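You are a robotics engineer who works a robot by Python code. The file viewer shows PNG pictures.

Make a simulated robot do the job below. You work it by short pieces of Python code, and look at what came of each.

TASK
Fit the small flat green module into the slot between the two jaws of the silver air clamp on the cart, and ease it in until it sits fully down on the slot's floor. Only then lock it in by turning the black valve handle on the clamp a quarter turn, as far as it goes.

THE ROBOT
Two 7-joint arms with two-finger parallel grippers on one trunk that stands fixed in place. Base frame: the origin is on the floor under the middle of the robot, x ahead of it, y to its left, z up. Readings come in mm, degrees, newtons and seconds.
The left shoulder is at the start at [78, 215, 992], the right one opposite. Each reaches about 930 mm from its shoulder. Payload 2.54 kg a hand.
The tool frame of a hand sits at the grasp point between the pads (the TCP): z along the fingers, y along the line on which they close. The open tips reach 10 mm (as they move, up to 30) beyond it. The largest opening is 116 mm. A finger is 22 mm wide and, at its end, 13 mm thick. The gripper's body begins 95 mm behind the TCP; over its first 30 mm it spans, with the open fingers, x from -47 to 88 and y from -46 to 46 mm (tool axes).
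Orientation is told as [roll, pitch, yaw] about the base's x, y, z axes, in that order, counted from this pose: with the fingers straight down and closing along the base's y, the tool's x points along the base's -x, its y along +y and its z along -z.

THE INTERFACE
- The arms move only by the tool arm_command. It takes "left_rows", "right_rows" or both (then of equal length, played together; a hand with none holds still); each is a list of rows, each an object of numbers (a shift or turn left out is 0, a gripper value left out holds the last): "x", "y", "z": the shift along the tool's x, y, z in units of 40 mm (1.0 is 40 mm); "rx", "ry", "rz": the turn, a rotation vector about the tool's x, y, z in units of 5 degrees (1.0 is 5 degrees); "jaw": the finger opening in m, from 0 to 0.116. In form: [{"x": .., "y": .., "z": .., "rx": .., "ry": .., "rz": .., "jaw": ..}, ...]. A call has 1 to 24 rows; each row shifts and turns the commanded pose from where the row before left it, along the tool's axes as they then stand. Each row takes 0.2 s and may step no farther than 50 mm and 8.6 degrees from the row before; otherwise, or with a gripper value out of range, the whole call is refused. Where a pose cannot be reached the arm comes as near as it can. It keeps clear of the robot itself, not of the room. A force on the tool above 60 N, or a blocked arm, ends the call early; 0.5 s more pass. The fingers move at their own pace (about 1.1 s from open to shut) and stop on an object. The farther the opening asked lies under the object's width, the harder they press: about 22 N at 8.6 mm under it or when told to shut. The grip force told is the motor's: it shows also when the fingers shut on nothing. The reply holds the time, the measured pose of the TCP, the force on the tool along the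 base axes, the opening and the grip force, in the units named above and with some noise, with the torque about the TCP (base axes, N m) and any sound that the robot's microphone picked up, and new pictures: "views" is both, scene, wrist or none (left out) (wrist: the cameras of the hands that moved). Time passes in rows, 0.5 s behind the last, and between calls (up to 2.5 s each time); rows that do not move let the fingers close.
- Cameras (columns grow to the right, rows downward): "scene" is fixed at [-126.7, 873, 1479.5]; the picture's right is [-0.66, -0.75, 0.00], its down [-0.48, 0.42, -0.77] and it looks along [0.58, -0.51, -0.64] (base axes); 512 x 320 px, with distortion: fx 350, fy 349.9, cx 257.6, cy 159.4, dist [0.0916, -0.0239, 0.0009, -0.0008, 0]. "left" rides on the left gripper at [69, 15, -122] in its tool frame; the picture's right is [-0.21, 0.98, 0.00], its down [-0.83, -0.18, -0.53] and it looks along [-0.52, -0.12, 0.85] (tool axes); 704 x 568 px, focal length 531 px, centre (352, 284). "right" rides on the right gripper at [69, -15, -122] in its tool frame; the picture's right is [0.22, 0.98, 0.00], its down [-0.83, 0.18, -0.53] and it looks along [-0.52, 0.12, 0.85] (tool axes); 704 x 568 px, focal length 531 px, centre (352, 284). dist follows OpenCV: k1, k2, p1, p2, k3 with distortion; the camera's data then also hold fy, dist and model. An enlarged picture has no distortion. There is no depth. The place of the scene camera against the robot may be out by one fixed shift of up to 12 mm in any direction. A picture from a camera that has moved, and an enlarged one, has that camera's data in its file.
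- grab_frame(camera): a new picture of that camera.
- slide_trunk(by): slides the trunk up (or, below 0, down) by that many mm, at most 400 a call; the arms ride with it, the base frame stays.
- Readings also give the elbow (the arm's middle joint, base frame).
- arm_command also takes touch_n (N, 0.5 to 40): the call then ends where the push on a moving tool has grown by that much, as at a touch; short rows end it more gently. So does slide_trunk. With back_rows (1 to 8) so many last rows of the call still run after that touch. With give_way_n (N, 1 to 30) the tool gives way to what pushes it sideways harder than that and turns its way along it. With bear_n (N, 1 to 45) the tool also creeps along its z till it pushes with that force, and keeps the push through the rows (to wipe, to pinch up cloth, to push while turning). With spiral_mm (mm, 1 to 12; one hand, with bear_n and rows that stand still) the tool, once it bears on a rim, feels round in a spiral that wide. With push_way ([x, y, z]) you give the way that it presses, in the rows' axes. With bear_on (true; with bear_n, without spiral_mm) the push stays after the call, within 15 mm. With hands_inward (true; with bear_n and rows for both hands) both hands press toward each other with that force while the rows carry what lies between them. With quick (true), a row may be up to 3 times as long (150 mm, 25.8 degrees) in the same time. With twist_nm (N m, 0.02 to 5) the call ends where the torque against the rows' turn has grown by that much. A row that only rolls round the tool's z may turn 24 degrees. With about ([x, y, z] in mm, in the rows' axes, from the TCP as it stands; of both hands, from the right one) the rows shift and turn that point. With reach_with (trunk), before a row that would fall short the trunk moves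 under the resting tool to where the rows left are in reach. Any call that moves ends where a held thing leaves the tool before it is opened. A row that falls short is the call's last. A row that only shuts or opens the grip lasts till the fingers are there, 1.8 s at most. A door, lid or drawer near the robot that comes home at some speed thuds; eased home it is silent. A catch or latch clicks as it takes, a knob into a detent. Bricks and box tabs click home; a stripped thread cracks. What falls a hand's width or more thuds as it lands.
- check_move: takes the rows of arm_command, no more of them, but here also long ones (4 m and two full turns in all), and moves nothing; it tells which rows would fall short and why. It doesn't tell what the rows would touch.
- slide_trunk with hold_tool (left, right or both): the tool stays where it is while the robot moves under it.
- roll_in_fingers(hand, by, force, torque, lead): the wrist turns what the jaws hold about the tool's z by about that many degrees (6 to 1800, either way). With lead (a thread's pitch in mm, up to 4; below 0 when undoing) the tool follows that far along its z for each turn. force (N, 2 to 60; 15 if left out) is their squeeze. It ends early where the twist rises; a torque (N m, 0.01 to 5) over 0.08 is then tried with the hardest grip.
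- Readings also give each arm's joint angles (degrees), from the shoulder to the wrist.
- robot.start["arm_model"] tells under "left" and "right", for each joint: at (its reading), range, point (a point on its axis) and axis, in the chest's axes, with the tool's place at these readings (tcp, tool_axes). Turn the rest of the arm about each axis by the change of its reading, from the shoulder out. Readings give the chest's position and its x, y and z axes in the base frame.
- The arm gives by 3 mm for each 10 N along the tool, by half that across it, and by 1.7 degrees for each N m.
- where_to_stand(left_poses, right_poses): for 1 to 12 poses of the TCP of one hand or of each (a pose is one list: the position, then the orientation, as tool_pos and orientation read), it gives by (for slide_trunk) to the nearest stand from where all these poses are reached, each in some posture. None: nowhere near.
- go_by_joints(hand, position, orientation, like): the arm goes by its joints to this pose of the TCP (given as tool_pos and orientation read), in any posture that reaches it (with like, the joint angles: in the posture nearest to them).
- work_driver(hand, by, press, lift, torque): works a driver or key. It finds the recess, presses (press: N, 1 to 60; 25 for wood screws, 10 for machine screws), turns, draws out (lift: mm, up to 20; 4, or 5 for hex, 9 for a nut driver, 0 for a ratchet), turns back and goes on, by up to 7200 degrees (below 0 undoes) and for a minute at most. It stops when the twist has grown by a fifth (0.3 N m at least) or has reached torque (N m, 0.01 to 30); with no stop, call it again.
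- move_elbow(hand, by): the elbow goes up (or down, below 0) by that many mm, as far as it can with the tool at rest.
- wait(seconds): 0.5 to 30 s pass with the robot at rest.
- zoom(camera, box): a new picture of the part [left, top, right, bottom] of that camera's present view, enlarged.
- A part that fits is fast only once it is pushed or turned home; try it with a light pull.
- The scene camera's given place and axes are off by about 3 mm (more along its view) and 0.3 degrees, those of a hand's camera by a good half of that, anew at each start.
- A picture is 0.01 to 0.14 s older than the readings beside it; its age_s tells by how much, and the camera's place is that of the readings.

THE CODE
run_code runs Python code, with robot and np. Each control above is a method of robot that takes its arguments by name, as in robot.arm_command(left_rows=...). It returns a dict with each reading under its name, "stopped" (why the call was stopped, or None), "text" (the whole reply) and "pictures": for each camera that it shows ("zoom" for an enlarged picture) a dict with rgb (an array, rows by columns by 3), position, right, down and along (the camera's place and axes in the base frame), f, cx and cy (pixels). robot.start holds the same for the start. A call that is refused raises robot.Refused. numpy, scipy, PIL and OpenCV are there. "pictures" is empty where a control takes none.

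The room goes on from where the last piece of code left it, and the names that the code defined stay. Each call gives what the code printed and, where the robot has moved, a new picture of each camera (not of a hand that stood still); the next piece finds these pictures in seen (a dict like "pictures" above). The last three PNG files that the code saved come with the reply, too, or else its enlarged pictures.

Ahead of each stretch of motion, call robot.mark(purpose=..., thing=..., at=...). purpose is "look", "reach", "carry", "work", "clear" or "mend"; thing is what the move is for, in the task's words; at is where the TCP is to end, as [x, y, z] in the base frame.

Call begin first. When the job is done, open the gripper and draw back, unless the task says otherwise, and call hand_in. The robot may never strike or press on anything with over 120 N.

Request:
begin()

```text
The code runs in /workdir/runs/start0.
time_s: 0.0
left_tool_pos: [205.9, 262.8, 1118.2]
left_orientation: [-0.1, 0.0, 0.0]
left_contact_force: [0.2, -0.9, 0.4]
left_wrist_torque: [0.02, 0.0, 0.02]
left_finger_gap: 116.0
left_grasp_force: 0.0
left_joint angles: [25.5, 127.8, 34.4, 118.7, -22.1, 113.5, -131.8]
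left_elbow: [-3.6, 486.8, 1201.5]
right_tool_pos: [402.5, 63.6, 1079.4]
right_orientation: [0.0, 0.0, -0.1]
right_contact_force: [0.5, 0.1, 0.1]
right_wrist_torque: [-0.02, 0.02, 0.0]
right_finger_gap: 116.0
right_grasp_force: 0.0
right_joint angles: [123.8, 9.1, -75.8, 85.1, -56.4, 109.4, -93.6]
right_elbow: [367.9, -252.3, 1189.5]
trunk travel left (down, up): [-229.0, 60.0]
chest position: [48.7, 0.5, 992.4]
chest axes: [[1.0, -0.0002, 0.0], [0.0002, 1.0, 0.0], [0.0, 0.0, 1.0]]
at 0 s; pictures: scene, right, left
```

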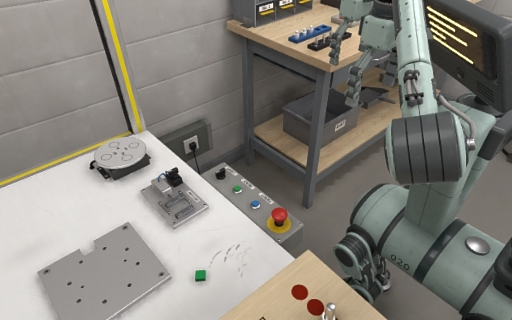

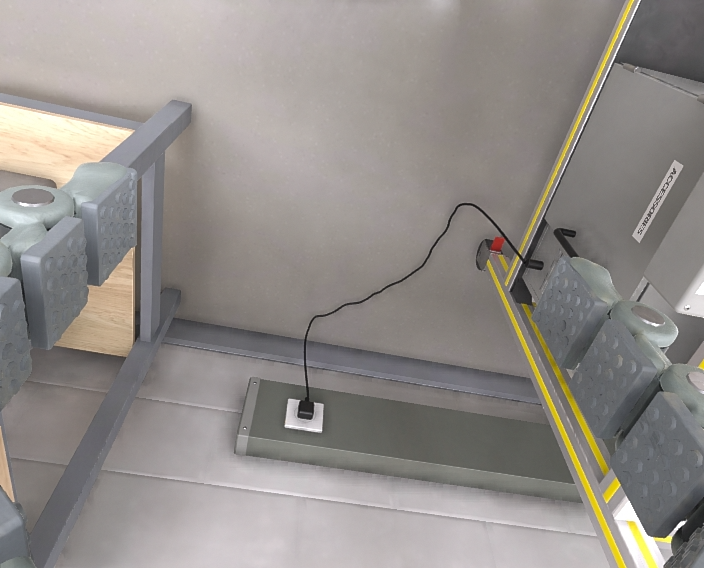

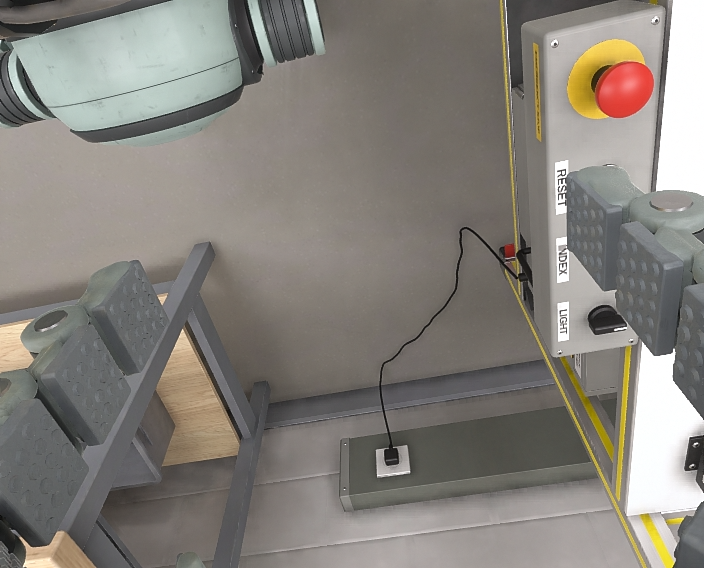

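```python
from PIL import Image
print({k:(v if k not in ('pictures',) else None) for k,v in robot.start.items()})
def save(p,n):
    Image.fromarray(p['rgb']).save(n)
z1=robot.zoom(camera='scene',box=[130,155,220,235])['pictures']['zoom']; save(z1,'z1.png')
z2=robot.zoom(camera='scene',box=[170,250,235,300])['pictures']['zoom']; save(z2,'z2.png')
z3=robot.zoom(camera='scene',box=[20,110,380,320])['pictures']['zoom']; save(z3,'z3.png')
for z in (z1,z2,z3): print({k:v for k,v in z.items() if k!='rgb'}, z['rgb'].shape)
```

```text
{'stopped': None, 'text': 'time_s: 0.0\nleft_tool_pos: [205.9, 262.8, 1118.2]\nleft_orientation: [-0.1, 0.0, 0.0]\nleft_contact_force: [0.2, -0.9, 0.4]\nleft_wrist_torque: [0.02, 0.0, 0.02]\nleft_finger_gap: 116.0\nleft_grasp_force: 0.0\nleft_joint angles: [25.5, 127.8, 34.4, 118.7, -22.1, 113.5, -131.8]\nleft_elbow: [-3.6, 486.8, 1201.5]\nright_tool_pos: [402.5, 63.6, 1079.4]\nright_orientation: [0.0, 0.0, -0.1]\nright_contact_force: [0.5, 0.1, 0.1]\nright_wrist_torque: [-0.02, 0.02, 0.0]\nright_finger_gap: 116.0\nright_grasp_force: 0.0\nright_joint angles: [123.8, 9.1, -75.8, 85.1, -56.4, 109.4, -93.6]\nright_elbow: [367.9, -252.3, 1189.5]\ntrunk travel left (down, up): [-229.0, 60.0]\nchest position: [48.7, 0.5, 992.4]\nchest axes: [[1.0, -0.0002, 0.0], [0.0002, 1.0, 0.0], [0.0, 0.0, 1.0]]', 'time_s': 0.0, 'left_tool_pos': [205.9, 262.8, 1118.2], 'left_orientation': [-0.1, 0.0, 0.0], 'left_contact_force': [0.2, -0.9, 0.4], 'left_wrist_torque': [0.02, 0.0, 0.02], 'left_finger_gap': 116.0, 'left_grasp_force': 0.0, 'left_joint angles': [25.5, 127.8, 34.4, 118.7, -22.1, 113.5, -131.8], 'left_elbow': [-3.6, 486.8, 1201.5], 'right_tool_pos': [402.5, 63.6, 1079.4], 'right_orientation': [0.0, 0.0, -0.1], 'right_contact_force': [0.5, 0.1, 0.1], 'right_wrist_torque':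 [-0.02, 0.02, 0.0], 'right_finger_gap': 116.0, 'right_grasp_force': 0.0, 'right_joint angles': [123.8, 9.1, -75.8, 85.1, -56.4, 109.4, -93.6], 'right_elbow': [367.9, -252.3, 1189.5], 'trunk travel left (down, up)': [-229.0, 60.0], 'chest position': [48.7, 0.5, 992.4], 'chest axes': [[1.0, -0.0002, 0.0], [0.0002, 1.0, 0.0], [0.0, 0.0, 1.0]], 'pictures': None, 'arm_model': {'left': {'at': [25.49, 127.76, 34.44, 118.71, -22.11, 113.52, -131.77], 'range': [[-66.0, 170.0], [-23.0, 147.0], [-147.0, 147.0], [2.0, 144.0], [-164.0, 164.0], [-115.0, 115.0], [-172.0, 172.0]], 'point': [[30.0, 150.6, 0.0], [30.0, 215.0, 0.0], [2.3, 298.0, 58.0], [-51.2, 484.8, 208.6], [15.9, 421.0, 269.1], [157.1, 262.9, 361.5], [157.2, 262.9, 306.5]], 'axis': [[0.0, -1.0, 0.0], [0.9027, 0.0, 0.4304], [0.2635, -0.7906, -0.5527], [0.7911, 0.505, -0.3451], [-0.6107, 0.6836, -0.3997], [0.7458, 0.6662, -0.0001], [-0.0004, 0.0006, 1.0]], 'slides': [False, False, False, False, False, False, False], 'tcp': [157.2, 262.8, 126.5], 'tool_axes': [[-1.0, -0.0002, -0.0004], [-0.0002, 1.0, -0.0006], [0.0004, -0.0006, -1.0]]}, 'right': {'at': [123.78, 9.06, -75.78, 85.1, -56.36, 109.45, -93.63], 'range': [[-66.0, 170.0], [-23.0, 147.0], [-147.0, 147.0], [2.0, 144.0], [-164.0, 164.0], [-115.0, 115.0], [-172.0, 172.0]], 'point': [[30.0, -150.6, 0.0], [30.0, -215.0, 0.0], [116.2, -231.5, 57.6], [317.1, -250.9, 197.9], [340.1, -153.4, 244.8], [354.0, 64.0, 322.2], [354.1, 64.1, 267.2]], 'axis': [[0.0, -1.0, 0.0], [0.5559, 0.0, -0.8312], [0.8209, -0.1574, 0.549], [-0.571, -0.2425, 0.7843], [0.0605, 0.9403, 0.3348], [-0.9979, 0.0643, -0.0004], [0.0006, 0.0019, -1.0]], 'slides': [False, False, False, False, False, False, False], 'tcp': [354.2, 64.5, 87.2], 'tool_axes': [[-1.0, 0.0009, -0.0006], [0.0009, 1.0, 0.0019], [0.0006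, 0.0019, -1.0]]}}}
{'position': array([-126.7,  873. , 1479.5]), 'right': array([-0.6634, -0.7483,  0.    ]), 'down': array([-0.4782,  0.424 , -0.7691]), 'along': array([ 0.5755, -0.5102, -0.6391]), 'f': 1407.6, 'cx': 584.5, 'cy': 17.4, 'age_s': 0.036} (320, 512, 3)
{'position': array([-126.7,  873. , 1479.5]), 'right': array([-0.6634, -0.7483,  0.    ]), 'down': array([-0.4782,  0.424 , -0.7691]), 'along': array([ 0.5755, -0.5102, -0.6391]), 'f': 2284.6, 'cx': 610.9, 'cy': -584.2, 'age_s': 0.036} (320, 512, 3)
{'position': array([-126.7,  873. , 1479.5]), 'right': array([-0.6634, -0.7483,  0.    ]), 'down': array([-0.4782,  0.424 , -0.7691]), 'along': array([ 0.5755, -0.5102, -0.6391]), 'f': 511.9, 'cx': 334.9, 'cy': 87.8, 'age_s': 0.036} (320, 512, 3)
at 0 s; pictures: z1.png, z2.png, z3.png
```

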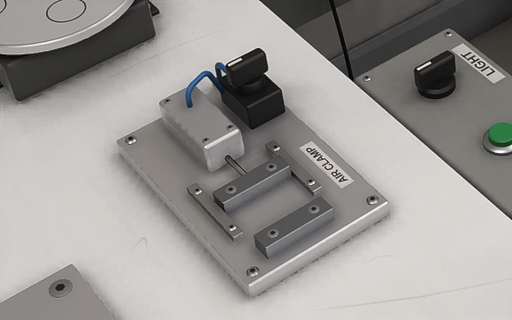

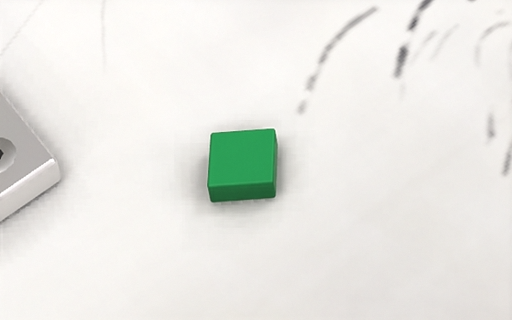

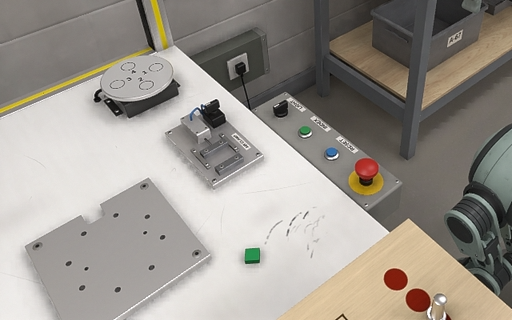

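```python
import cv2
from scipy.spatial.transform import Rotation as Rot
def ray(p,u,v):
    if 'dist' in p and p['dist'] is not None:
        K=np.array([[p['f'],0,p['cx']],[0,p.get('fy',p['f']),p['cy']],[0,0,1]])
        x,y=cv2.undistortPoints(np.array([[[u,v]]],float),K,np.array(p['dist']))[0,0]
    else:
        x=(u-p['cx'])/p['f'];y=(v-p['cy'])/p['f']
    d=np.array(p['along'])+x*np.array(p['right'])+y*np.array(p['down'])
    return np.array(p['position'],float),d/np.linalg.norm(d)
def onz(p,u,v,z):
    o,d=ray(p,u,v);return o+d*(z-o[2])/d[2]
def tri(*obs):
    A=np.zeros((3,3));b=np.zeros(3);rs=[ray(*o) for o in obs]
    for o,d in rs:
        M=np.eye(3)-np.outer(d,d);A+=M;b+=M@o
    X=np.linalg.solve(A,b)
    return X,[round(float(np.linalg.norm(np.cross(X-o,d))),2) for o,d in rs]
def proj(p,X):
    d=np.array(X,float)-np.array(p['position'])
    z=d@np.array(p['along'])
    return np.stack([p['cx']+p['f']*(d@np.array(p['right']))/z,p['cy']+p['f']*(d@np.array(p['down']))/z],-1)
def big(p,n,s=2):
    im=Image.fromarray(p['rgb']);im.resize((im.width*s,im.height*s),Image.LANCZOS).save(n)
np.set_printoptions(precision=2,suppress=True)
P0=robot.start['pictures']
print({k:v for k,v in P0['scene'].items() if k!='rgb'})
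a=robot.zoom(camera='scene',box=[200,155,310,245])['pictures']['zoom']; big(a,'a.png')
b=robot.zoom(camera='left',box=[504,280,704,520])['pictures']['zoom']; save(b,'b.png')
c=robot.zoom(camera='left',box=[504,0,704,160])['pictures']['zoom']; save(c,'c.png')
```

```text
{'position': array([-126.7,  873. , 1479.5]), 'right': array([-0.66, -0.75,  0.  ]), 'down': array([-0.48,  0.42, -0.77]), 'along': array([ 0.58, -0.51, -0.64]), 'f': 350.0, 'cx': 257.6, 'cy': 159.4, 'fy': 349.9, 'dist': array([ 0.09, -0.02,  0.  , -0.  ,  0.  ]), 'model': 'radial', 'age_s': 0.036}
at 0 s; pictures: a.png, b.png, c.png
```

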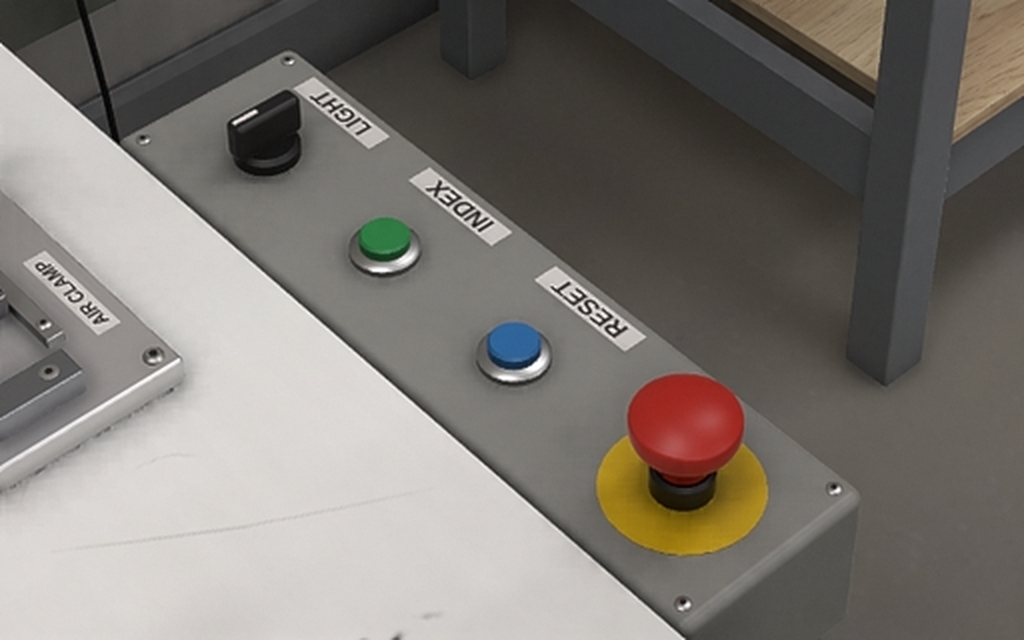

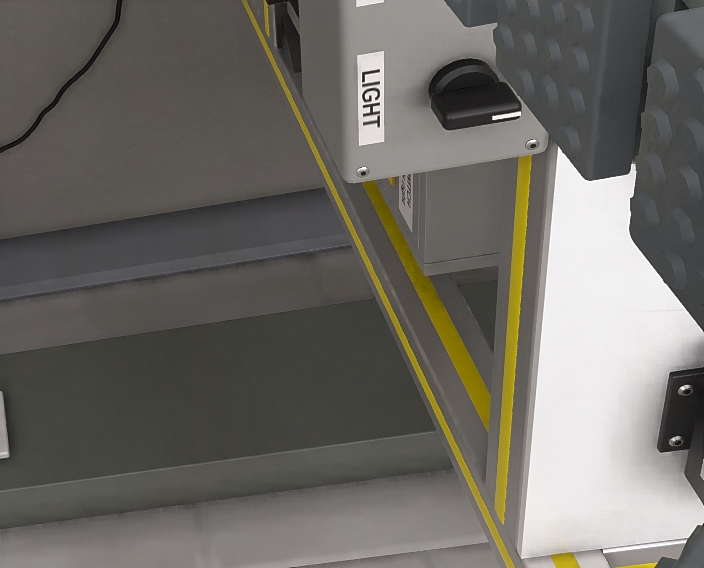

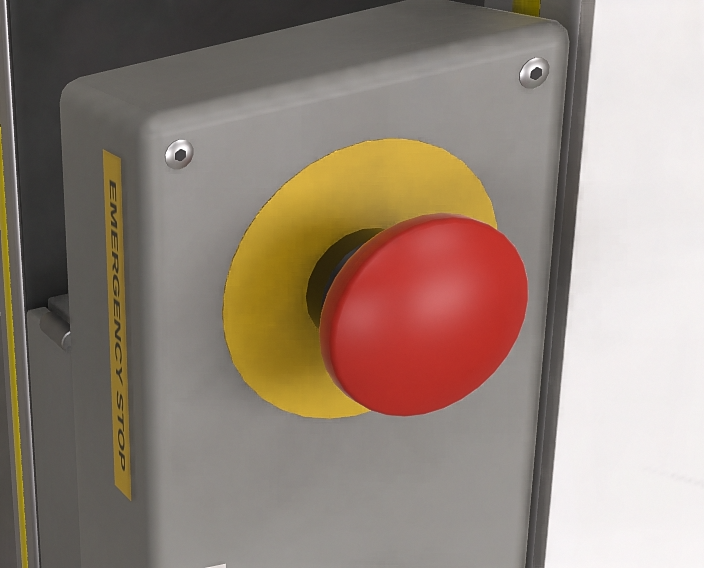

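```python
for pa,pb in [((289,61),(b,362,172)),((143,140),(b,532,145)),((835,489),(c,180,154)),((683,604),(c,535,73))]:
    print(tri((a,pa[0]/2,pa[1]/2),pb))
d=robot.zoom(camera='scene',box=[80,115,170,190])['pictures']['zoom']; big(d,'a.png')
big(z1,'z1.png')
print(tri((z3,172,45),(b,522,559)))
```

```text
(array([543.2 , 415.69, 795.33]), [0.83, 0.83])
(array([543.33, 490.2 , 795.38]), [1.05, 1.05])
(array([229.61, 415.33, 797.99]), [0.39, 0.39])
(array([229.67, 489.37, 797.86]), [0.49, 0.49])
(array([863.89, 504.53, 791.44]), [0.64, 0.64])
at 0 s; pictures: a.png, z1.png
```

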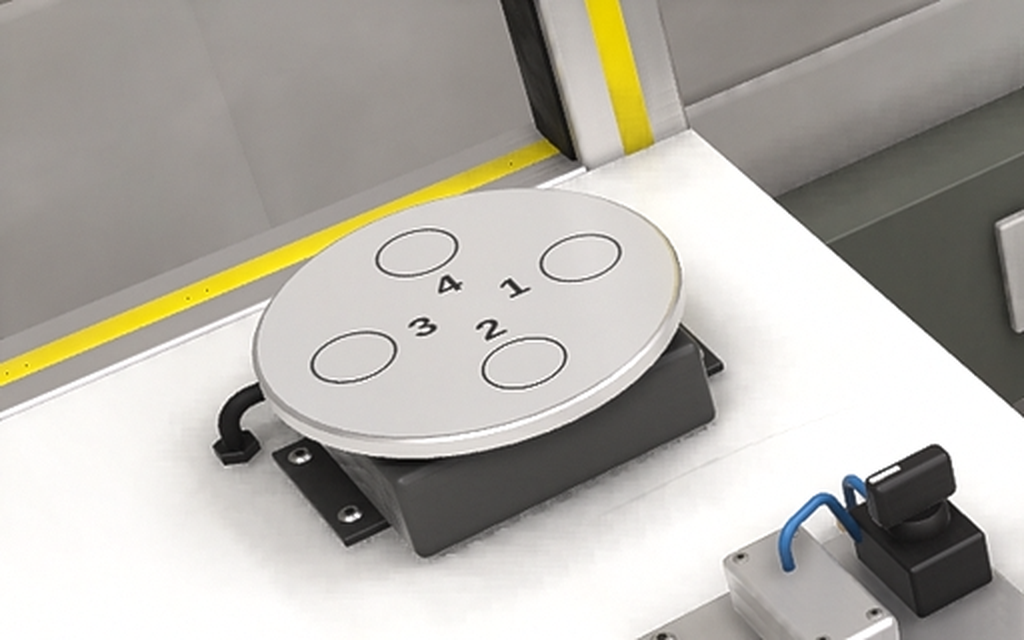

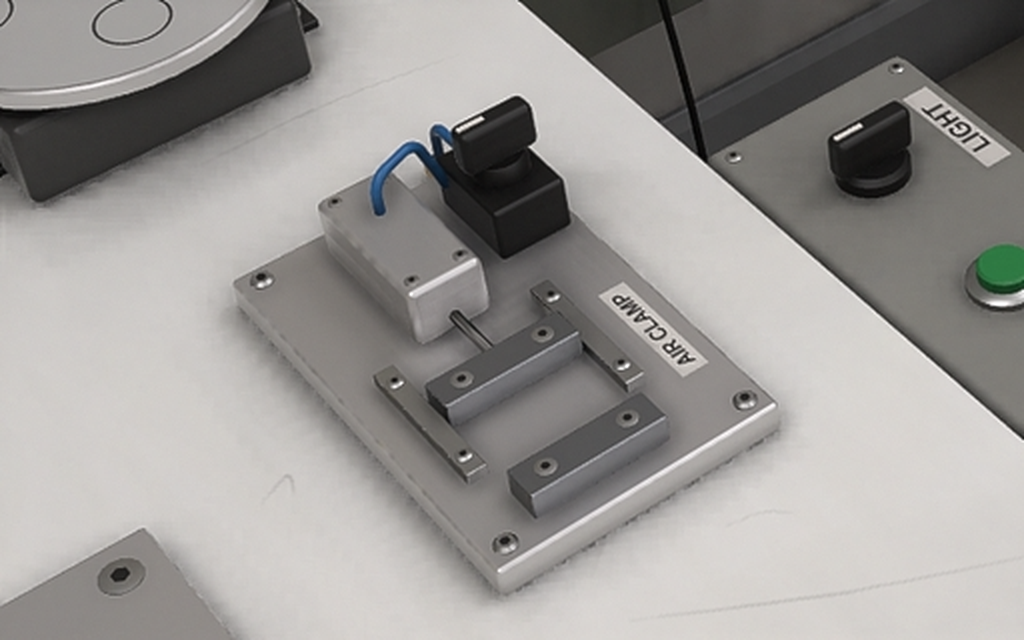

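```python
ZT=797
for n,(u,v),h in [('plate c1',(235,281),10),('plate c2',(500,574),10),('plate c3',(779,405),10),('plate c2 bottom',(502,597),0),
  ('fixjaw a',(508,472),24),('fixjaw b',(531,496),24),('fixjaw c',(668,413),24),('fixjaw d',(643,392),24),('fixjaw b bot',(533,519),10),
  ('movjaw a',(426,385),24),('movjaw b',(446,406),24),('movjaw c',(582,331),24),('movjaw d',(559,311),24),
  ('handle1',(457,130),65),('handle2',(525,99),65),('valve bot',(505,259),10),('valve bot2',(571,222),10),('valve top',(497,218),35),('valve top2',(566,181),35)]:
    print(n,onz(z1,u/2,v/2,ZT+h))
for (u,v),h in [((210,132),12),((276,128),12),((275,181),12),((208,187),12),((210,202),0),((274,197),0)]:
    print(onz(z2,u,v,ZT+h))
e=robot.zoom(camera='scene',box=[180,260,222,290])['pictures']['zoom']; big(e,'a.png')
f_=robot.zoom(camera='scene',box=[200,220,400,320])['pictures']['zoom']; big(f_,'b.png')
big(P0['scene'],'c.png',2)
```

```text
plate c1 [590.94 658.92 807.  ]
plate c2 [421.93 658.21 807.  ]
plate c3 [422.5  554.32 807.  ]
plate c2 bottom [421.91 659.27 797.  ]
fixjaw a [443.65 639.78 821.  ]
fixjaw b [430.59 639.63 821.  ]
fixjaw c [431.48 589.11 821.  ]
fixjaw d [444.28 590.01 821.  ]
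fixjaw b bot [433.98 639.16 807.  ]
movjaw a [492.66 640.02 821.  ]
movjaw b [480.5  639.91 821.  ]
movjaw c [480.12 589.89 821.  ]
movjaw d [492.89 590.58 821.  ]
handle1 [548.36 588.34 862.  ]
handle2 [546.95 563.28 862.  ]
valve bot [539.59 584.99 807.  ]
valve bot2 [540.32 558.25 807.  ]
valve top [533.57 587.39 832.  ]
valve top2 [533.88 560.33 832.  ]
[286.17 685.63 809.  ]
[272.82 668.29 809.  ]
[256.79 679.96 809.  ]
[269.51 697.6  809.  ]
[271.54 697.06 797.  ]
[259.01 680.17 797.  ]
at 0 s; pictures: a.png, b.png, c.png
```

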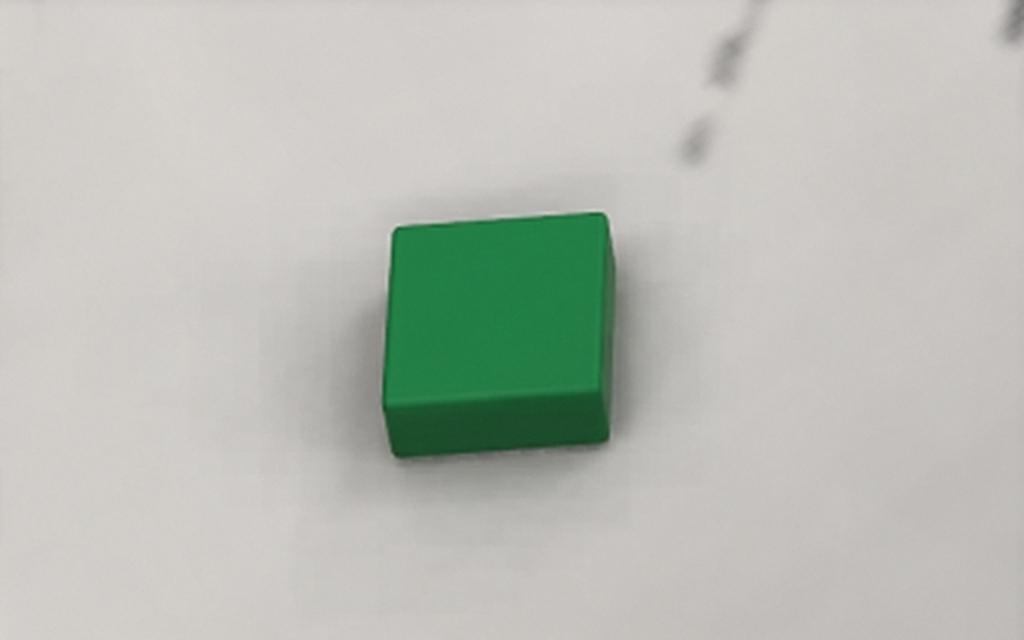

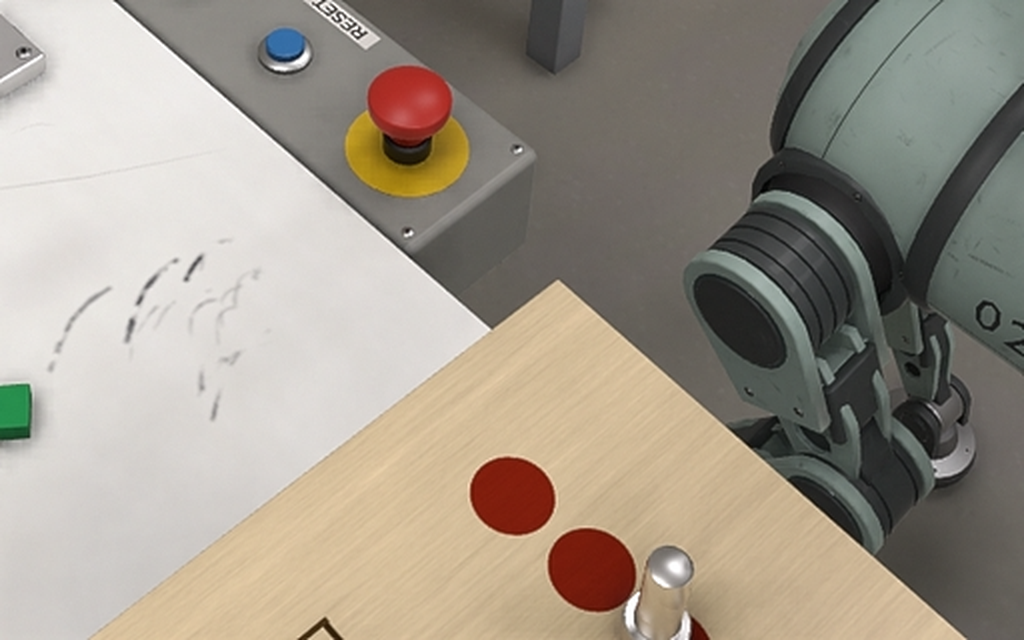

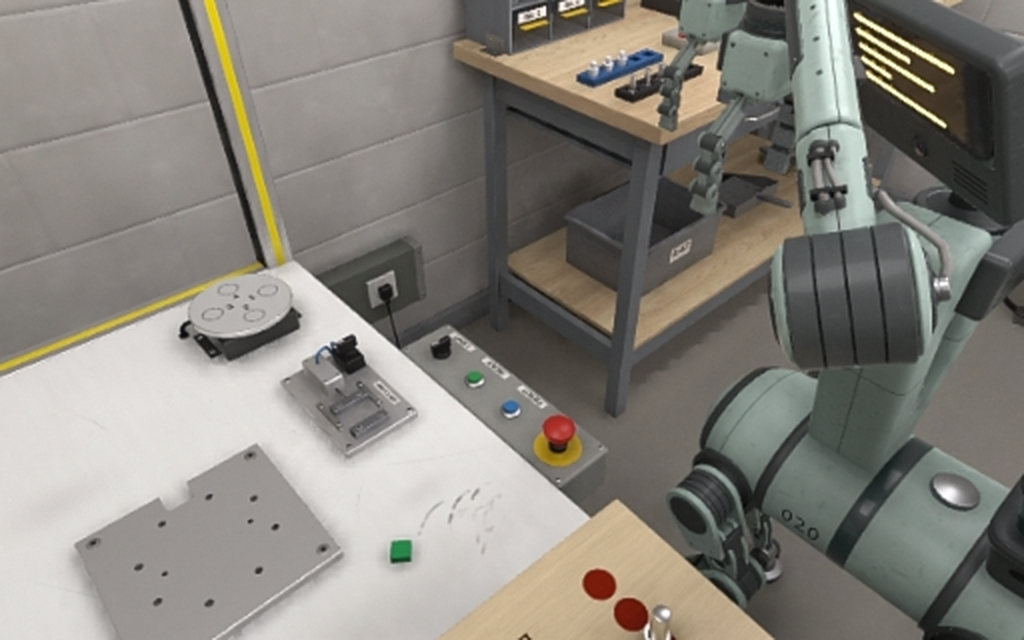

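```python
for z in (797,820,850,900,950,1000,1100):
    print(z,onz(f_,559/2,281/2,z),onz(f_,92/2,638/2,z),onz(f_,958/2,638/2,z),np.linalg.norm(onz(f_,470/2,495/2,z)-onz(f_,555/2,495/2,z)))
for h in (8,9,10):
  T=[onz(e,u/2,v/2,ZT+h) for u,v in [(393,228),(608,211),(600,391),(383,407)]]
  print(h,np.array(T),[np.linalg.norm(T[i]-T[i-1]) for i in range(4)],onz(e,394/2,459/2,ZT),onz(e,609/2,441/2,ZT))
R0=np.diag([-1.,1,-1])
def Rof(o): return Rot.from_euler('xyz',o,degrees=True).as_matrix()@R0
print(robot.where_to_stand(left_poses=[[272,683,815,0,0,-37],[272,683,815,0,0,53],[462,615,825,0,0,0],[548,575,860,0,0,90],[548,575,860,0,0,0]]))
print(robot.where_to_stand(left_poses=[[548,575,860,0,0,-90]]))
print(robot.where_to_stand(left_poses=[[548,575,860,0,0,180]]))
g=robot.zoom(camera='scene',box=[155,160,195,195])['pictures']['zoom']; big(g,'a.png')
g2=robot.zoom(camera='scene',box=[150,185,210,230])['pictures']['zoom']; big(g2,'b.png')
g3=robot.zoom(camera='right',box=[500,100,704,568])['pictures']['zoom']; save(g3,'c.png')
```

```text
797 [165.21 456.57 797.  ] [173.46 711.18 797.  ] [-45.4  464.31 797.  ] 34.500445553497606
820 [155.38 470.6  820.  ] [163.35 716.64 820.  ] [-48.14 478.08 820.  ] 33.33779317587039
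850 [142.54 488.91 850.  ] [150.15 723.75 850.  ] [-51.71 496.05 850.  ] 31.82129007461785
900 [121.16 519.41 900.  ] [128.16 735.6  900.  ] [-57.67 525.99 900.  ] 29.293784905863426
950 [ 99.77 549.92 950.  ] [106.17 747.46 950.  ] [-63.63 555.93 950.  ] 26.76627973710914
1000 [  78.39  580.43 1000.  ] [  84.18  759.31 1000.  ] [ -69.58  585.87 1000.  ] 24.23877456835468
1100 [  35.62  641.45 1100.  ] [  40.2   783.02 1100.  ] [ -81.49  645.75 1100.  ] 19.183764230845867
8 [[288.13 684.57 805.  ]
 [275.38 667.25 805.  ]
 [259.25 679.55 805.  ]
 [271.99 696.58 805.  ]] [np.float64(20.118592725219706), np.float64(21.506757987876437), np.float64(20.28842891837823), np.float64(21.272809140023035)] [271.19 696.9  797.  ] [258.67 679.79 797.  ]
9 [[287.51 684.85 806.  ]
 [274.78 667.56 806.  ]
 [258.67 679.84 806.  ]
 [271.4  696.85 806.  ]] [np.float64(20.088765308280976), np.float64(21.4748725053146), np.float64(20.25834970574904), np.float64(21.241270505271356)] [271.19 696.9  797.  ] [258.67 679.79 797.  ]
10 [[286.9  685.13 807.  ]
 [274.19 667.86 807.  ]
 [258.1  680.13 807.  ]
 [270.81 697.11 807.  ]] [np.float64(20.05893789134213), np.float64(21.442987022752913), np.float64(20.228270493119876), np.float64(21.20973187051964)] [271.19 696.9  797.  ] [258.67 679.79 797.  ]
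{'stopped': None, 'text': 'by: 0.0', 'by': 0.0, 'pictures': {}}
{'stopped': None, 'text': 'by: 0.0', 'by': 0.0, 'pictures': {}}
{'stopped': None, 'text': 'by: 0.0', 'by': 0.0, 'pictures': {}}
at 0 s; pictures: scene, a.png, b.png, c.png
```

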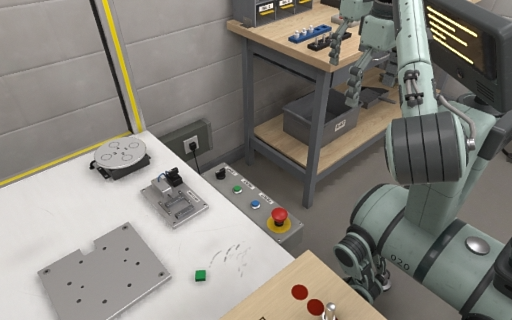

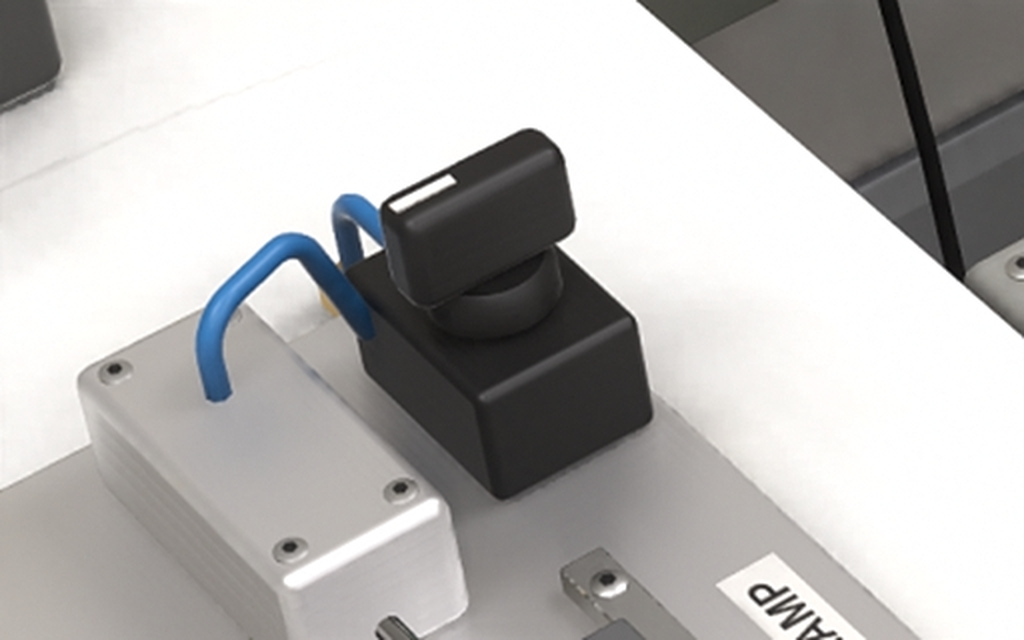

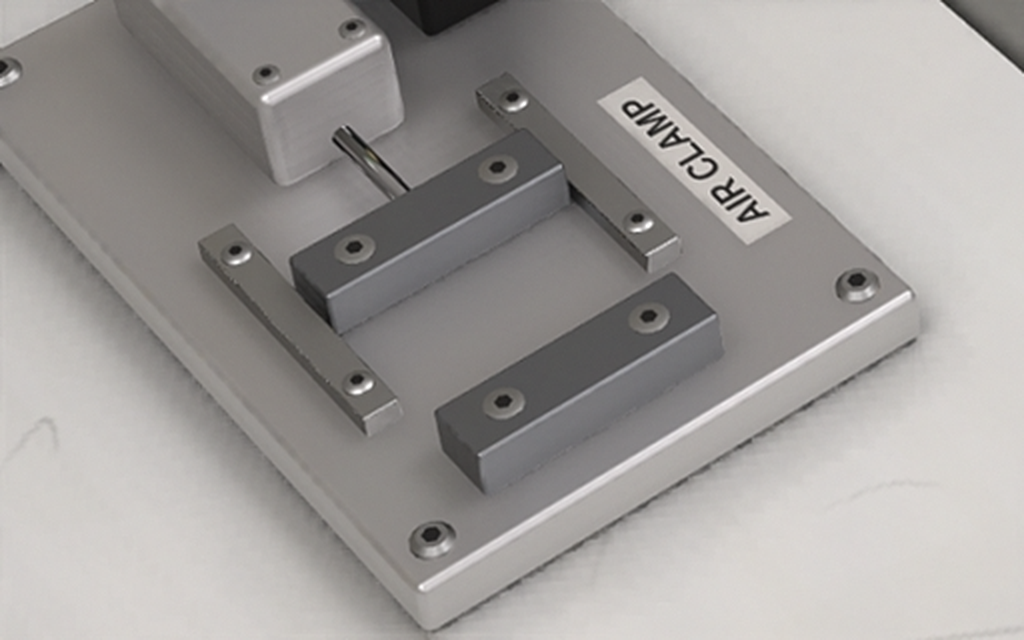

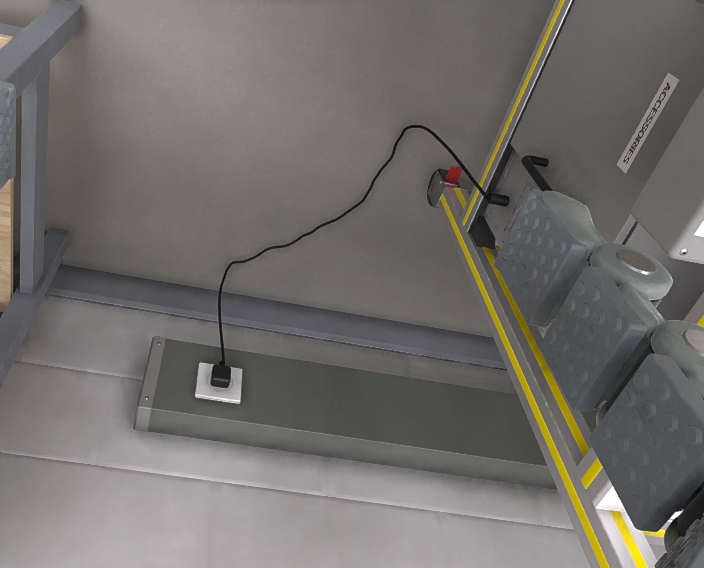

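```python
from scipy.spatial.transform import Slerp
from scipy.interpolate import PchipInterpolator
last=robot.start
def pose(r=None):
    r=r or last
    return np.array(r['left_tool_pos'],float),Rof(r['left_orientation'])
def rows_from(p,R,poses,jaws=None):
    rows=[]
    for i,(q,Q) in enumerate(poses):
        d=R.T@(np.array(q)-p)/40; w=Rot.from_matrix(R.T@Q).as_rotvec(degrees=True)/5
        row=dict(x=float(d[0]),y=float(d[1]),z=float(d[2]),rx=float(w[0]),ry=float(w[1]),rz=float(w[2]))
        if jaws is not None and jaws[i] is not None: row['jaw']=float(jaws[i])
        rows.append(row);p=np.array(q,float);R=Q
    return rows
def bez(pts,s):
    pts=[np.array(q,float) for q in pts]
    while len(pts)>1: pts=[(1-s)*a+s*b for a,b in zip(pts,pts[1:])]
    return pts[0]
def ease(t): return 0.5-0.5*np.cos(np.pi*t)
def path(p,R,ctrl,Q,n,r0=0,r1=1):
    sl=Slerp([0,1],Rot.from_matrix([R,Q]))
    return [(bez([p]+list(ctrl),ease(i/n)),sl(float(ease(np.clip((i/n-r0)/(r1-r0),0,1)))).as_matrix()) for i in range(1,n+1)]
def show(r):
    print('\n'.join(l for l in r['text'].split('\n') if not l.startswith(('right','chest axes'))))
def intool(pic,r,u,v,axis,val):
    p,R=pose(r);o,d=ray(pic,u,v);o=R.T@(o-p);d=R.T@d
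    return o+d*(val-o[axis])/d[axis]
for uv in [(568,177),(567,237),(604,291),(608,208)]: print(intool(P0['left'],last,*uv,1,58))
for uv in [(139,261),(168,320),(138,372),(103,303)]: print(intool(P0['left'],last,*uv,1,-58))
p,R=pose()
ps=path(p,R,[[270,560,1100],[272.5,682.5,1000],[272.5,682.5,890]],Rof([0,0,-37]),20)
rows=rows_from(p,R,ps)
print(max(np.linalg.norm([r['x'],r['y'],r['z']])*40 for r in rows))
print(robot.check_move(left_rows=rows))
```

```text
[ 8.85 58.    8.93]
[-9.44 58.    9.93]
[-10.7   58.   -15.68]
[ 11.43  58.   -16.08]
[ 11.71 -58.     4.36]
[ -8.45 -58.     4.06]
[ -7.07 -58.   -20.  ]
[ 13.45 -58.   -18.45]
45.39253196864692
{'stopped': None, 'text': 'left hand would fall short: row 6, 7, 8, 9, 10, 11, 12, 13, 14, 15, 16, 18 (row 6: joint 6, 7 at its end (1 is at the shoulder); short by 9.0 mm and 1.0 degrees; another posture of the arm reaches the last pose; with reach_with the robot looks for a place from which the rows are in reach)', 'left hand would fall short': 'row 6, 7, 8, 9, 10, 11, 12, 13, 14, 15, 16, 18 (row 6: joint 6, 7 at its end (1 is at the shoulder); short by 9.0 mm and 1.0 degrees; another posture of the arm reaches the last pose; with reach_with the robot looks for a place from which the rows are in reach)', 'pictures': {}}
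at 0 s; pictures: scene
```

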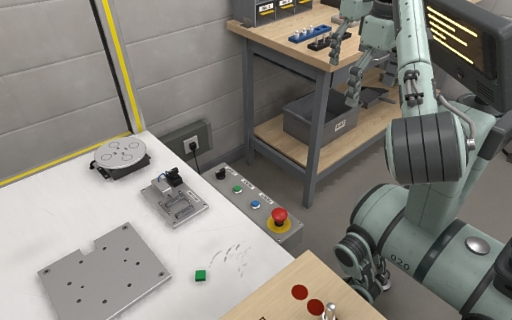

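```python
from scipy.optimize import least_squares
M=robot.start['arm_model']['left'];RNG=np.array(M['range'])
def fk(q,chest=None,full=False):
    chest=np.array(last['chest position']) if chest is None else chest
    Rr=np.eye(3);t=np.zeros(3);pts=[]
    for i in range(7):
        ax=np.array(M['axis'][i]);ax/=np.linalg.norm(ax);pt=np.array(M['point'][i])
        pts.append(Rr@pt+t+chest)
        Ri=Rot.from_rotvec(ax*np.radians(q[i]-M['at'][i])).as_matrix()
        t=t+Rr@(pt-Ri@pt);Rr=Rr@Ri
    P=Rr@np.array(M['tcp'])+t+chest;Q=Rr@np.array(M['tool_axes']).T
    return (P,Q,pts) if full else (P,Q)
def ik(P,Q,q0,w=0.02):
    def f(q):
        p,R=fk(q);return np.r_[p-P,Rot.from_matrix(R.T@Q).as_rotvec(degrees=True)*5,w*(q-q0)]
    s=least_squares(f,np.clip(q0,RNG[:,0]+.1,RNG[:,1]-.1),bounds=(RNG[:,0],RNG[:,1]))
    return s.x,np.linalg.norm(s.fun[:6])
q0=np.array(last['left_joint angles'])
for yaw in (-37,53):
    q=q0.copy();print('yaw',yaw)
    ps=path(p,R,[[290,500,1040],[272.5,682.5,960],[272.5,682.5,890]],Rof([0,0,yaw]),20)
    for i,(P,Q) in enumerate(ps):
        q,er=ik(P,Q,q)
        if i%3==1: print(P,q,round(er,1),fk(q,full=True)[2][3])
    print(robot.check_move(left_rows=rows_from(p,R,ps))['text'])
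    for P,y in [([272,683,822],yaw),([462,615,835],0),([548,575,880],45),([548,575,880],90),([548,575,880],180),([548,575,880],90),([548,575,880],0)]:
        q,er=ik(np.array(P),Rof([0,0,y]),q);print(P,y,q,round(er,1),fk(q,full=True)[2][3])
```

```text
yaw -37
[ 211.89  280.11 1112.46] [  25.74  124.73   33.03  119.    -24.99  114.93 -133.21] 0.0 [   3.3   496.94 1187.34]
[ 236.69  363.09 1083.76] [  38.69  124.31    7.91  117.62  -37.49  115.   -155.48] 0.0 [ -30.57  503.08 1160.5 ]
[ 261.6   483.79 1036.99] [  50.73  116.9   -14.46  114.2   -56.62  115.   -172.  ] 34.1 [ -28.18  529.9  1104.77]
[272.9  594.69 983.03] [  65.18  109.26  -34.09  114.61  -72.79  115.   -172.  ] 125.5 [  -9.49  549.63 1051.39]
[273.69 660.36 934.45] [  76.27  106.35  -50.49  116.23  -82.92  115.   -172.  ] 192.4 [   0.41  555.7  1024.57]
[272.64 680.89 901.53] [  82.37  105.07  -60.45  118.97  -87.86  115.   -172.  ] 223.7 [   6.49  558.   1011.97]
[272.5 682.5 890. ] [  84.34  104.62  -63.81  120.33  -89.24  115.   -172.  ] 231.2 [   8.95  558.7  1008.13]
left hand would fall short: row 7, 8, 9, 10, 11, 12, 13, 14, 15, 16, 17, 18 (row 7: joint 6, 7 at its end (1 is at the shoulder); short by 5.0 mm and 0.0 degrees; another posture of the arm reaches the last pose; with reach_with the robot looks for a place from which the rows are in reach)
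[272, 683, 822] -37 [ -25.93  147.    -66.18   88.92 -164.    -53.62 -116.66] 12.2 [ 209.9   421.51 1243.89]
[462, 615, 835] 0 [ -41.4   147.    -42.45   67.58 -164.    -66.6   -58.56] 48.3 [ 278.98  417.49 1197.31]
[548, 575, 880] 45 [ -58.24  147.    -31.42   32.93 -164.    -91.18    0.48] 63.0 [ 332.38  414.91 1129.44]
[548, 575, 880] 90 [ -58.23  147.    -31.43   32.94 -164.    -91.17   45.47] 63.0 [ 332.35  414.91 1129.49]
[548, 575, 880] 180 [ -58.2   147.    -31.44   32.98 -164.    -91.16  135.46] 63.1 [ 332.29  414.91 1129.6 ]
[548, 575, 880] 90 [ -58.23  147.    -31.43   32.93 -164.    -91.18   45.48] 63.0 [ 332.37  414.91 1129.46]
[548, 575, 880] 0 [ -58.26  147.    -31.41   32.88 -164.    -91.21  -44.5 ] 63.1 [ 332.44  414.91 1129.34]
yaw 53
[ 211.89  280.11 1112.46] [  26.2   125.14   32.35  119.    -24.92  114.71 -131.51] 0.0 [   1.03  495.56 1188.44]
[ 236.69  363.09 1083.76] [  38.7   124.3     7.91  117.62  -37.5   115.   -142.3 ] 0.0 [ -30.58  503.11 1160.45]
[ 261.6   483.79 1036.99] [  49.09  121.43  -17.07  109.99  -55.83  114.06 -152.34] 0.0 [ -42.91  517.24 1123.04]
[272.9  594.69 983.03] [  51.36  120.47  -34.12   98.17  -67.66  107.23 -158.93] 0.0 [ -42.01  522.89 1110.05]
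[273.69 660.36 934.45] [  50.93  118.69  -43.66   89.8   -72.09  100.43 -157.81] 0.0 [ -33.23  529.17 1101.86]
[272.64 680.89 901.53] [  51.08  118.09  -49.32   87.94  -72.9    95.59 -152.86] 0.0 [ -30.89  531.45 1097.59]
[272.5 682.5 890. ] [  51.24  118.14  -51.27   88.37  -72.89   93.76 -150.19] 0.0 [ -31.46  531.51 1096.82]
every row is in reach
[272, 683, 822] 53 [  52.3   117.76  -61.97   91.54  -73.52   83.49 -149.93] 0.0 [ -32.19  533.45 1089.91]
[462, 615, 835] 0 [ 138.9    84.91 -130.87   88.02  -90.17   97.43 -172.  ] 47.5 [ 118.95  562.77 1018.54]
[548, 575, 880] 45 [ 128.48   65.23 -127.85   64.91  -75.44   94.57 -139.92] 0.0 [ 212.4   526.68 1082.91]
[548, 575, 880] 90 [ 129.78   64.8  -130.15   64.91  -74.34   93.87  -95.11] 0.0 [ 212.18  525.66 1086.66]
[548, 575, 880] 180 [ 132.88   63.56 -135.89   64.94  -71.46   92.07   -5.65] 0.0 [ 211.87  522.67 1096.4 ]
[548, 575, 880] 90 [ 130.32   64.6  -131.13   64.92  -73.86   93.57  -95.19] 0.0 [ 212.1   525.2  1088.28]
[548, 575, 880] 0 [ 109.28   71.51  -96.25   74.85  -89.95  101.88 -172.  ] 38.8 [ 202.03  541.12 1033.17]
at 0 s; pictures: scene
```

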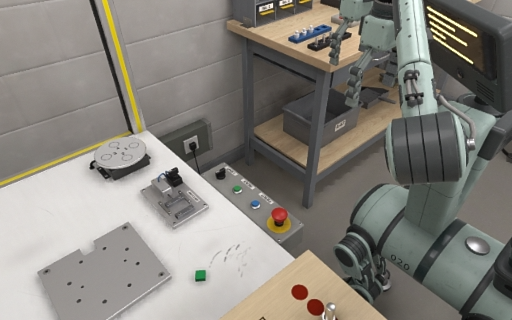

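```python
def ease(t,a=0.25):
    t=float(np.clip(t,0,1));v=1/(1-a)
    return v*t*t/(2*a) if t<a else (1-v*(1-t)**2/(2*a) if t>1-a else v*(t-a/2))
p,R=pose()
ps=path(p,R,[[290,500,1050],[272.5,682.5,980],[272.5,682.5,895]],Rof([0,0,143]),24)
jaws=[0.116 if i<12 else 0.040 for i in range(24)]
rows=rows_from(p,R,ps,jaws)
print(max(np.linalg.norm([r['x'],r['y'],r['z']])*40 for r in rows),max(abs(r['rz'])*5 for r in rows))
t=robot.check_move(left_rows=rows)['text'];print(t)
if t.startswith('every'):
    robot.mark(purpose='reach',thing='small flat green module',at=[272.5,682.5,895])
    last=r1=robot.arm_command(left_rows=rows,views='both');show(last)
```

```text
37.92437654045335 7.944441891843032
every row is in reach
time_s: 5.3
left_tool_pos: [270.8, 682.1, 896.1]
left_orientation: [0.0, 0.0, 143.2]
left_contact_force: [0.2, -0.2, -0.3]
left_wrist_torque: [-0.01, -0.03, 0.01]
left_finger_gap: 40.1
left_grasp_force: 0.2
left_joint angles: [28.4, 129.1, -49.0, 88.1, -55.2, 79.2, -67.7]
left_elbow: [-9.1, 496.8, 1183.2]
left joints allow a turn about the tool's z of: [110.0, -260.0]
trunk travel left (down, up): [-229.0, 60.0]
chest position: [48.7, 0.5, 992.9]
at 5 s; pictures: scene, left
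```

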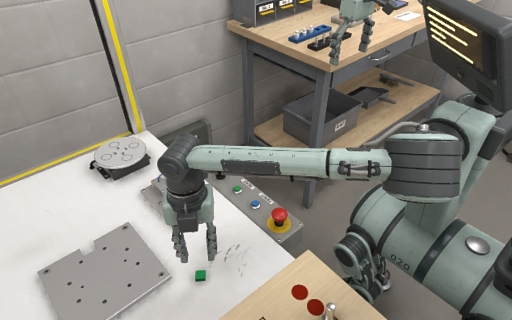

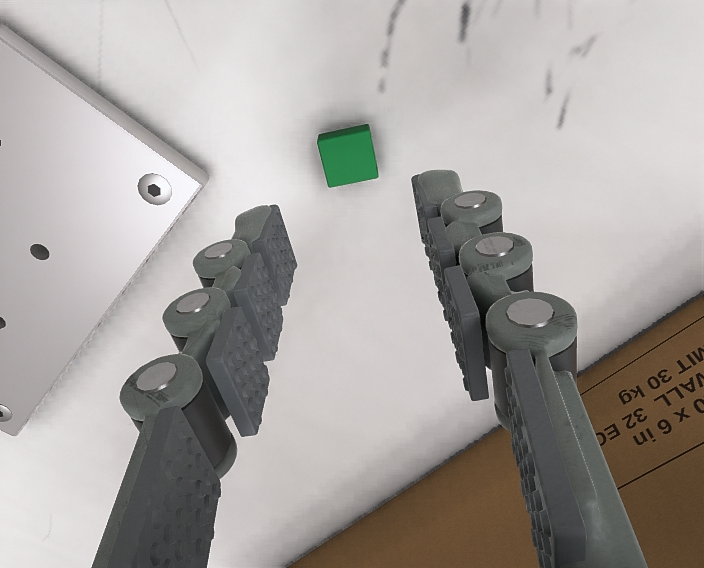

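```python
w1=seen['left']
m1=robot.zoom(camera='left',box=[288,105,408,205])['pictures']['zoom']; save(m1,'a.png')
m2=robot.zoom(camera='left',box=[210,110,490,330])['pictures']['zoom']; big(m2,'b.png')
m3=robot.zoom(camera='scene',box=[160,228,240,288])['pictures']['zoom']; big(m3,'c.png')
print(w1['position'],m1['position'],m2['position'])
```

```text
[ 317.8  628.5 1018.6] [ 317.8  628.5 1018.6] [ 317.8  628.5 1018.6]
at 5 s; pictures: a.png, b.png, c.png
```

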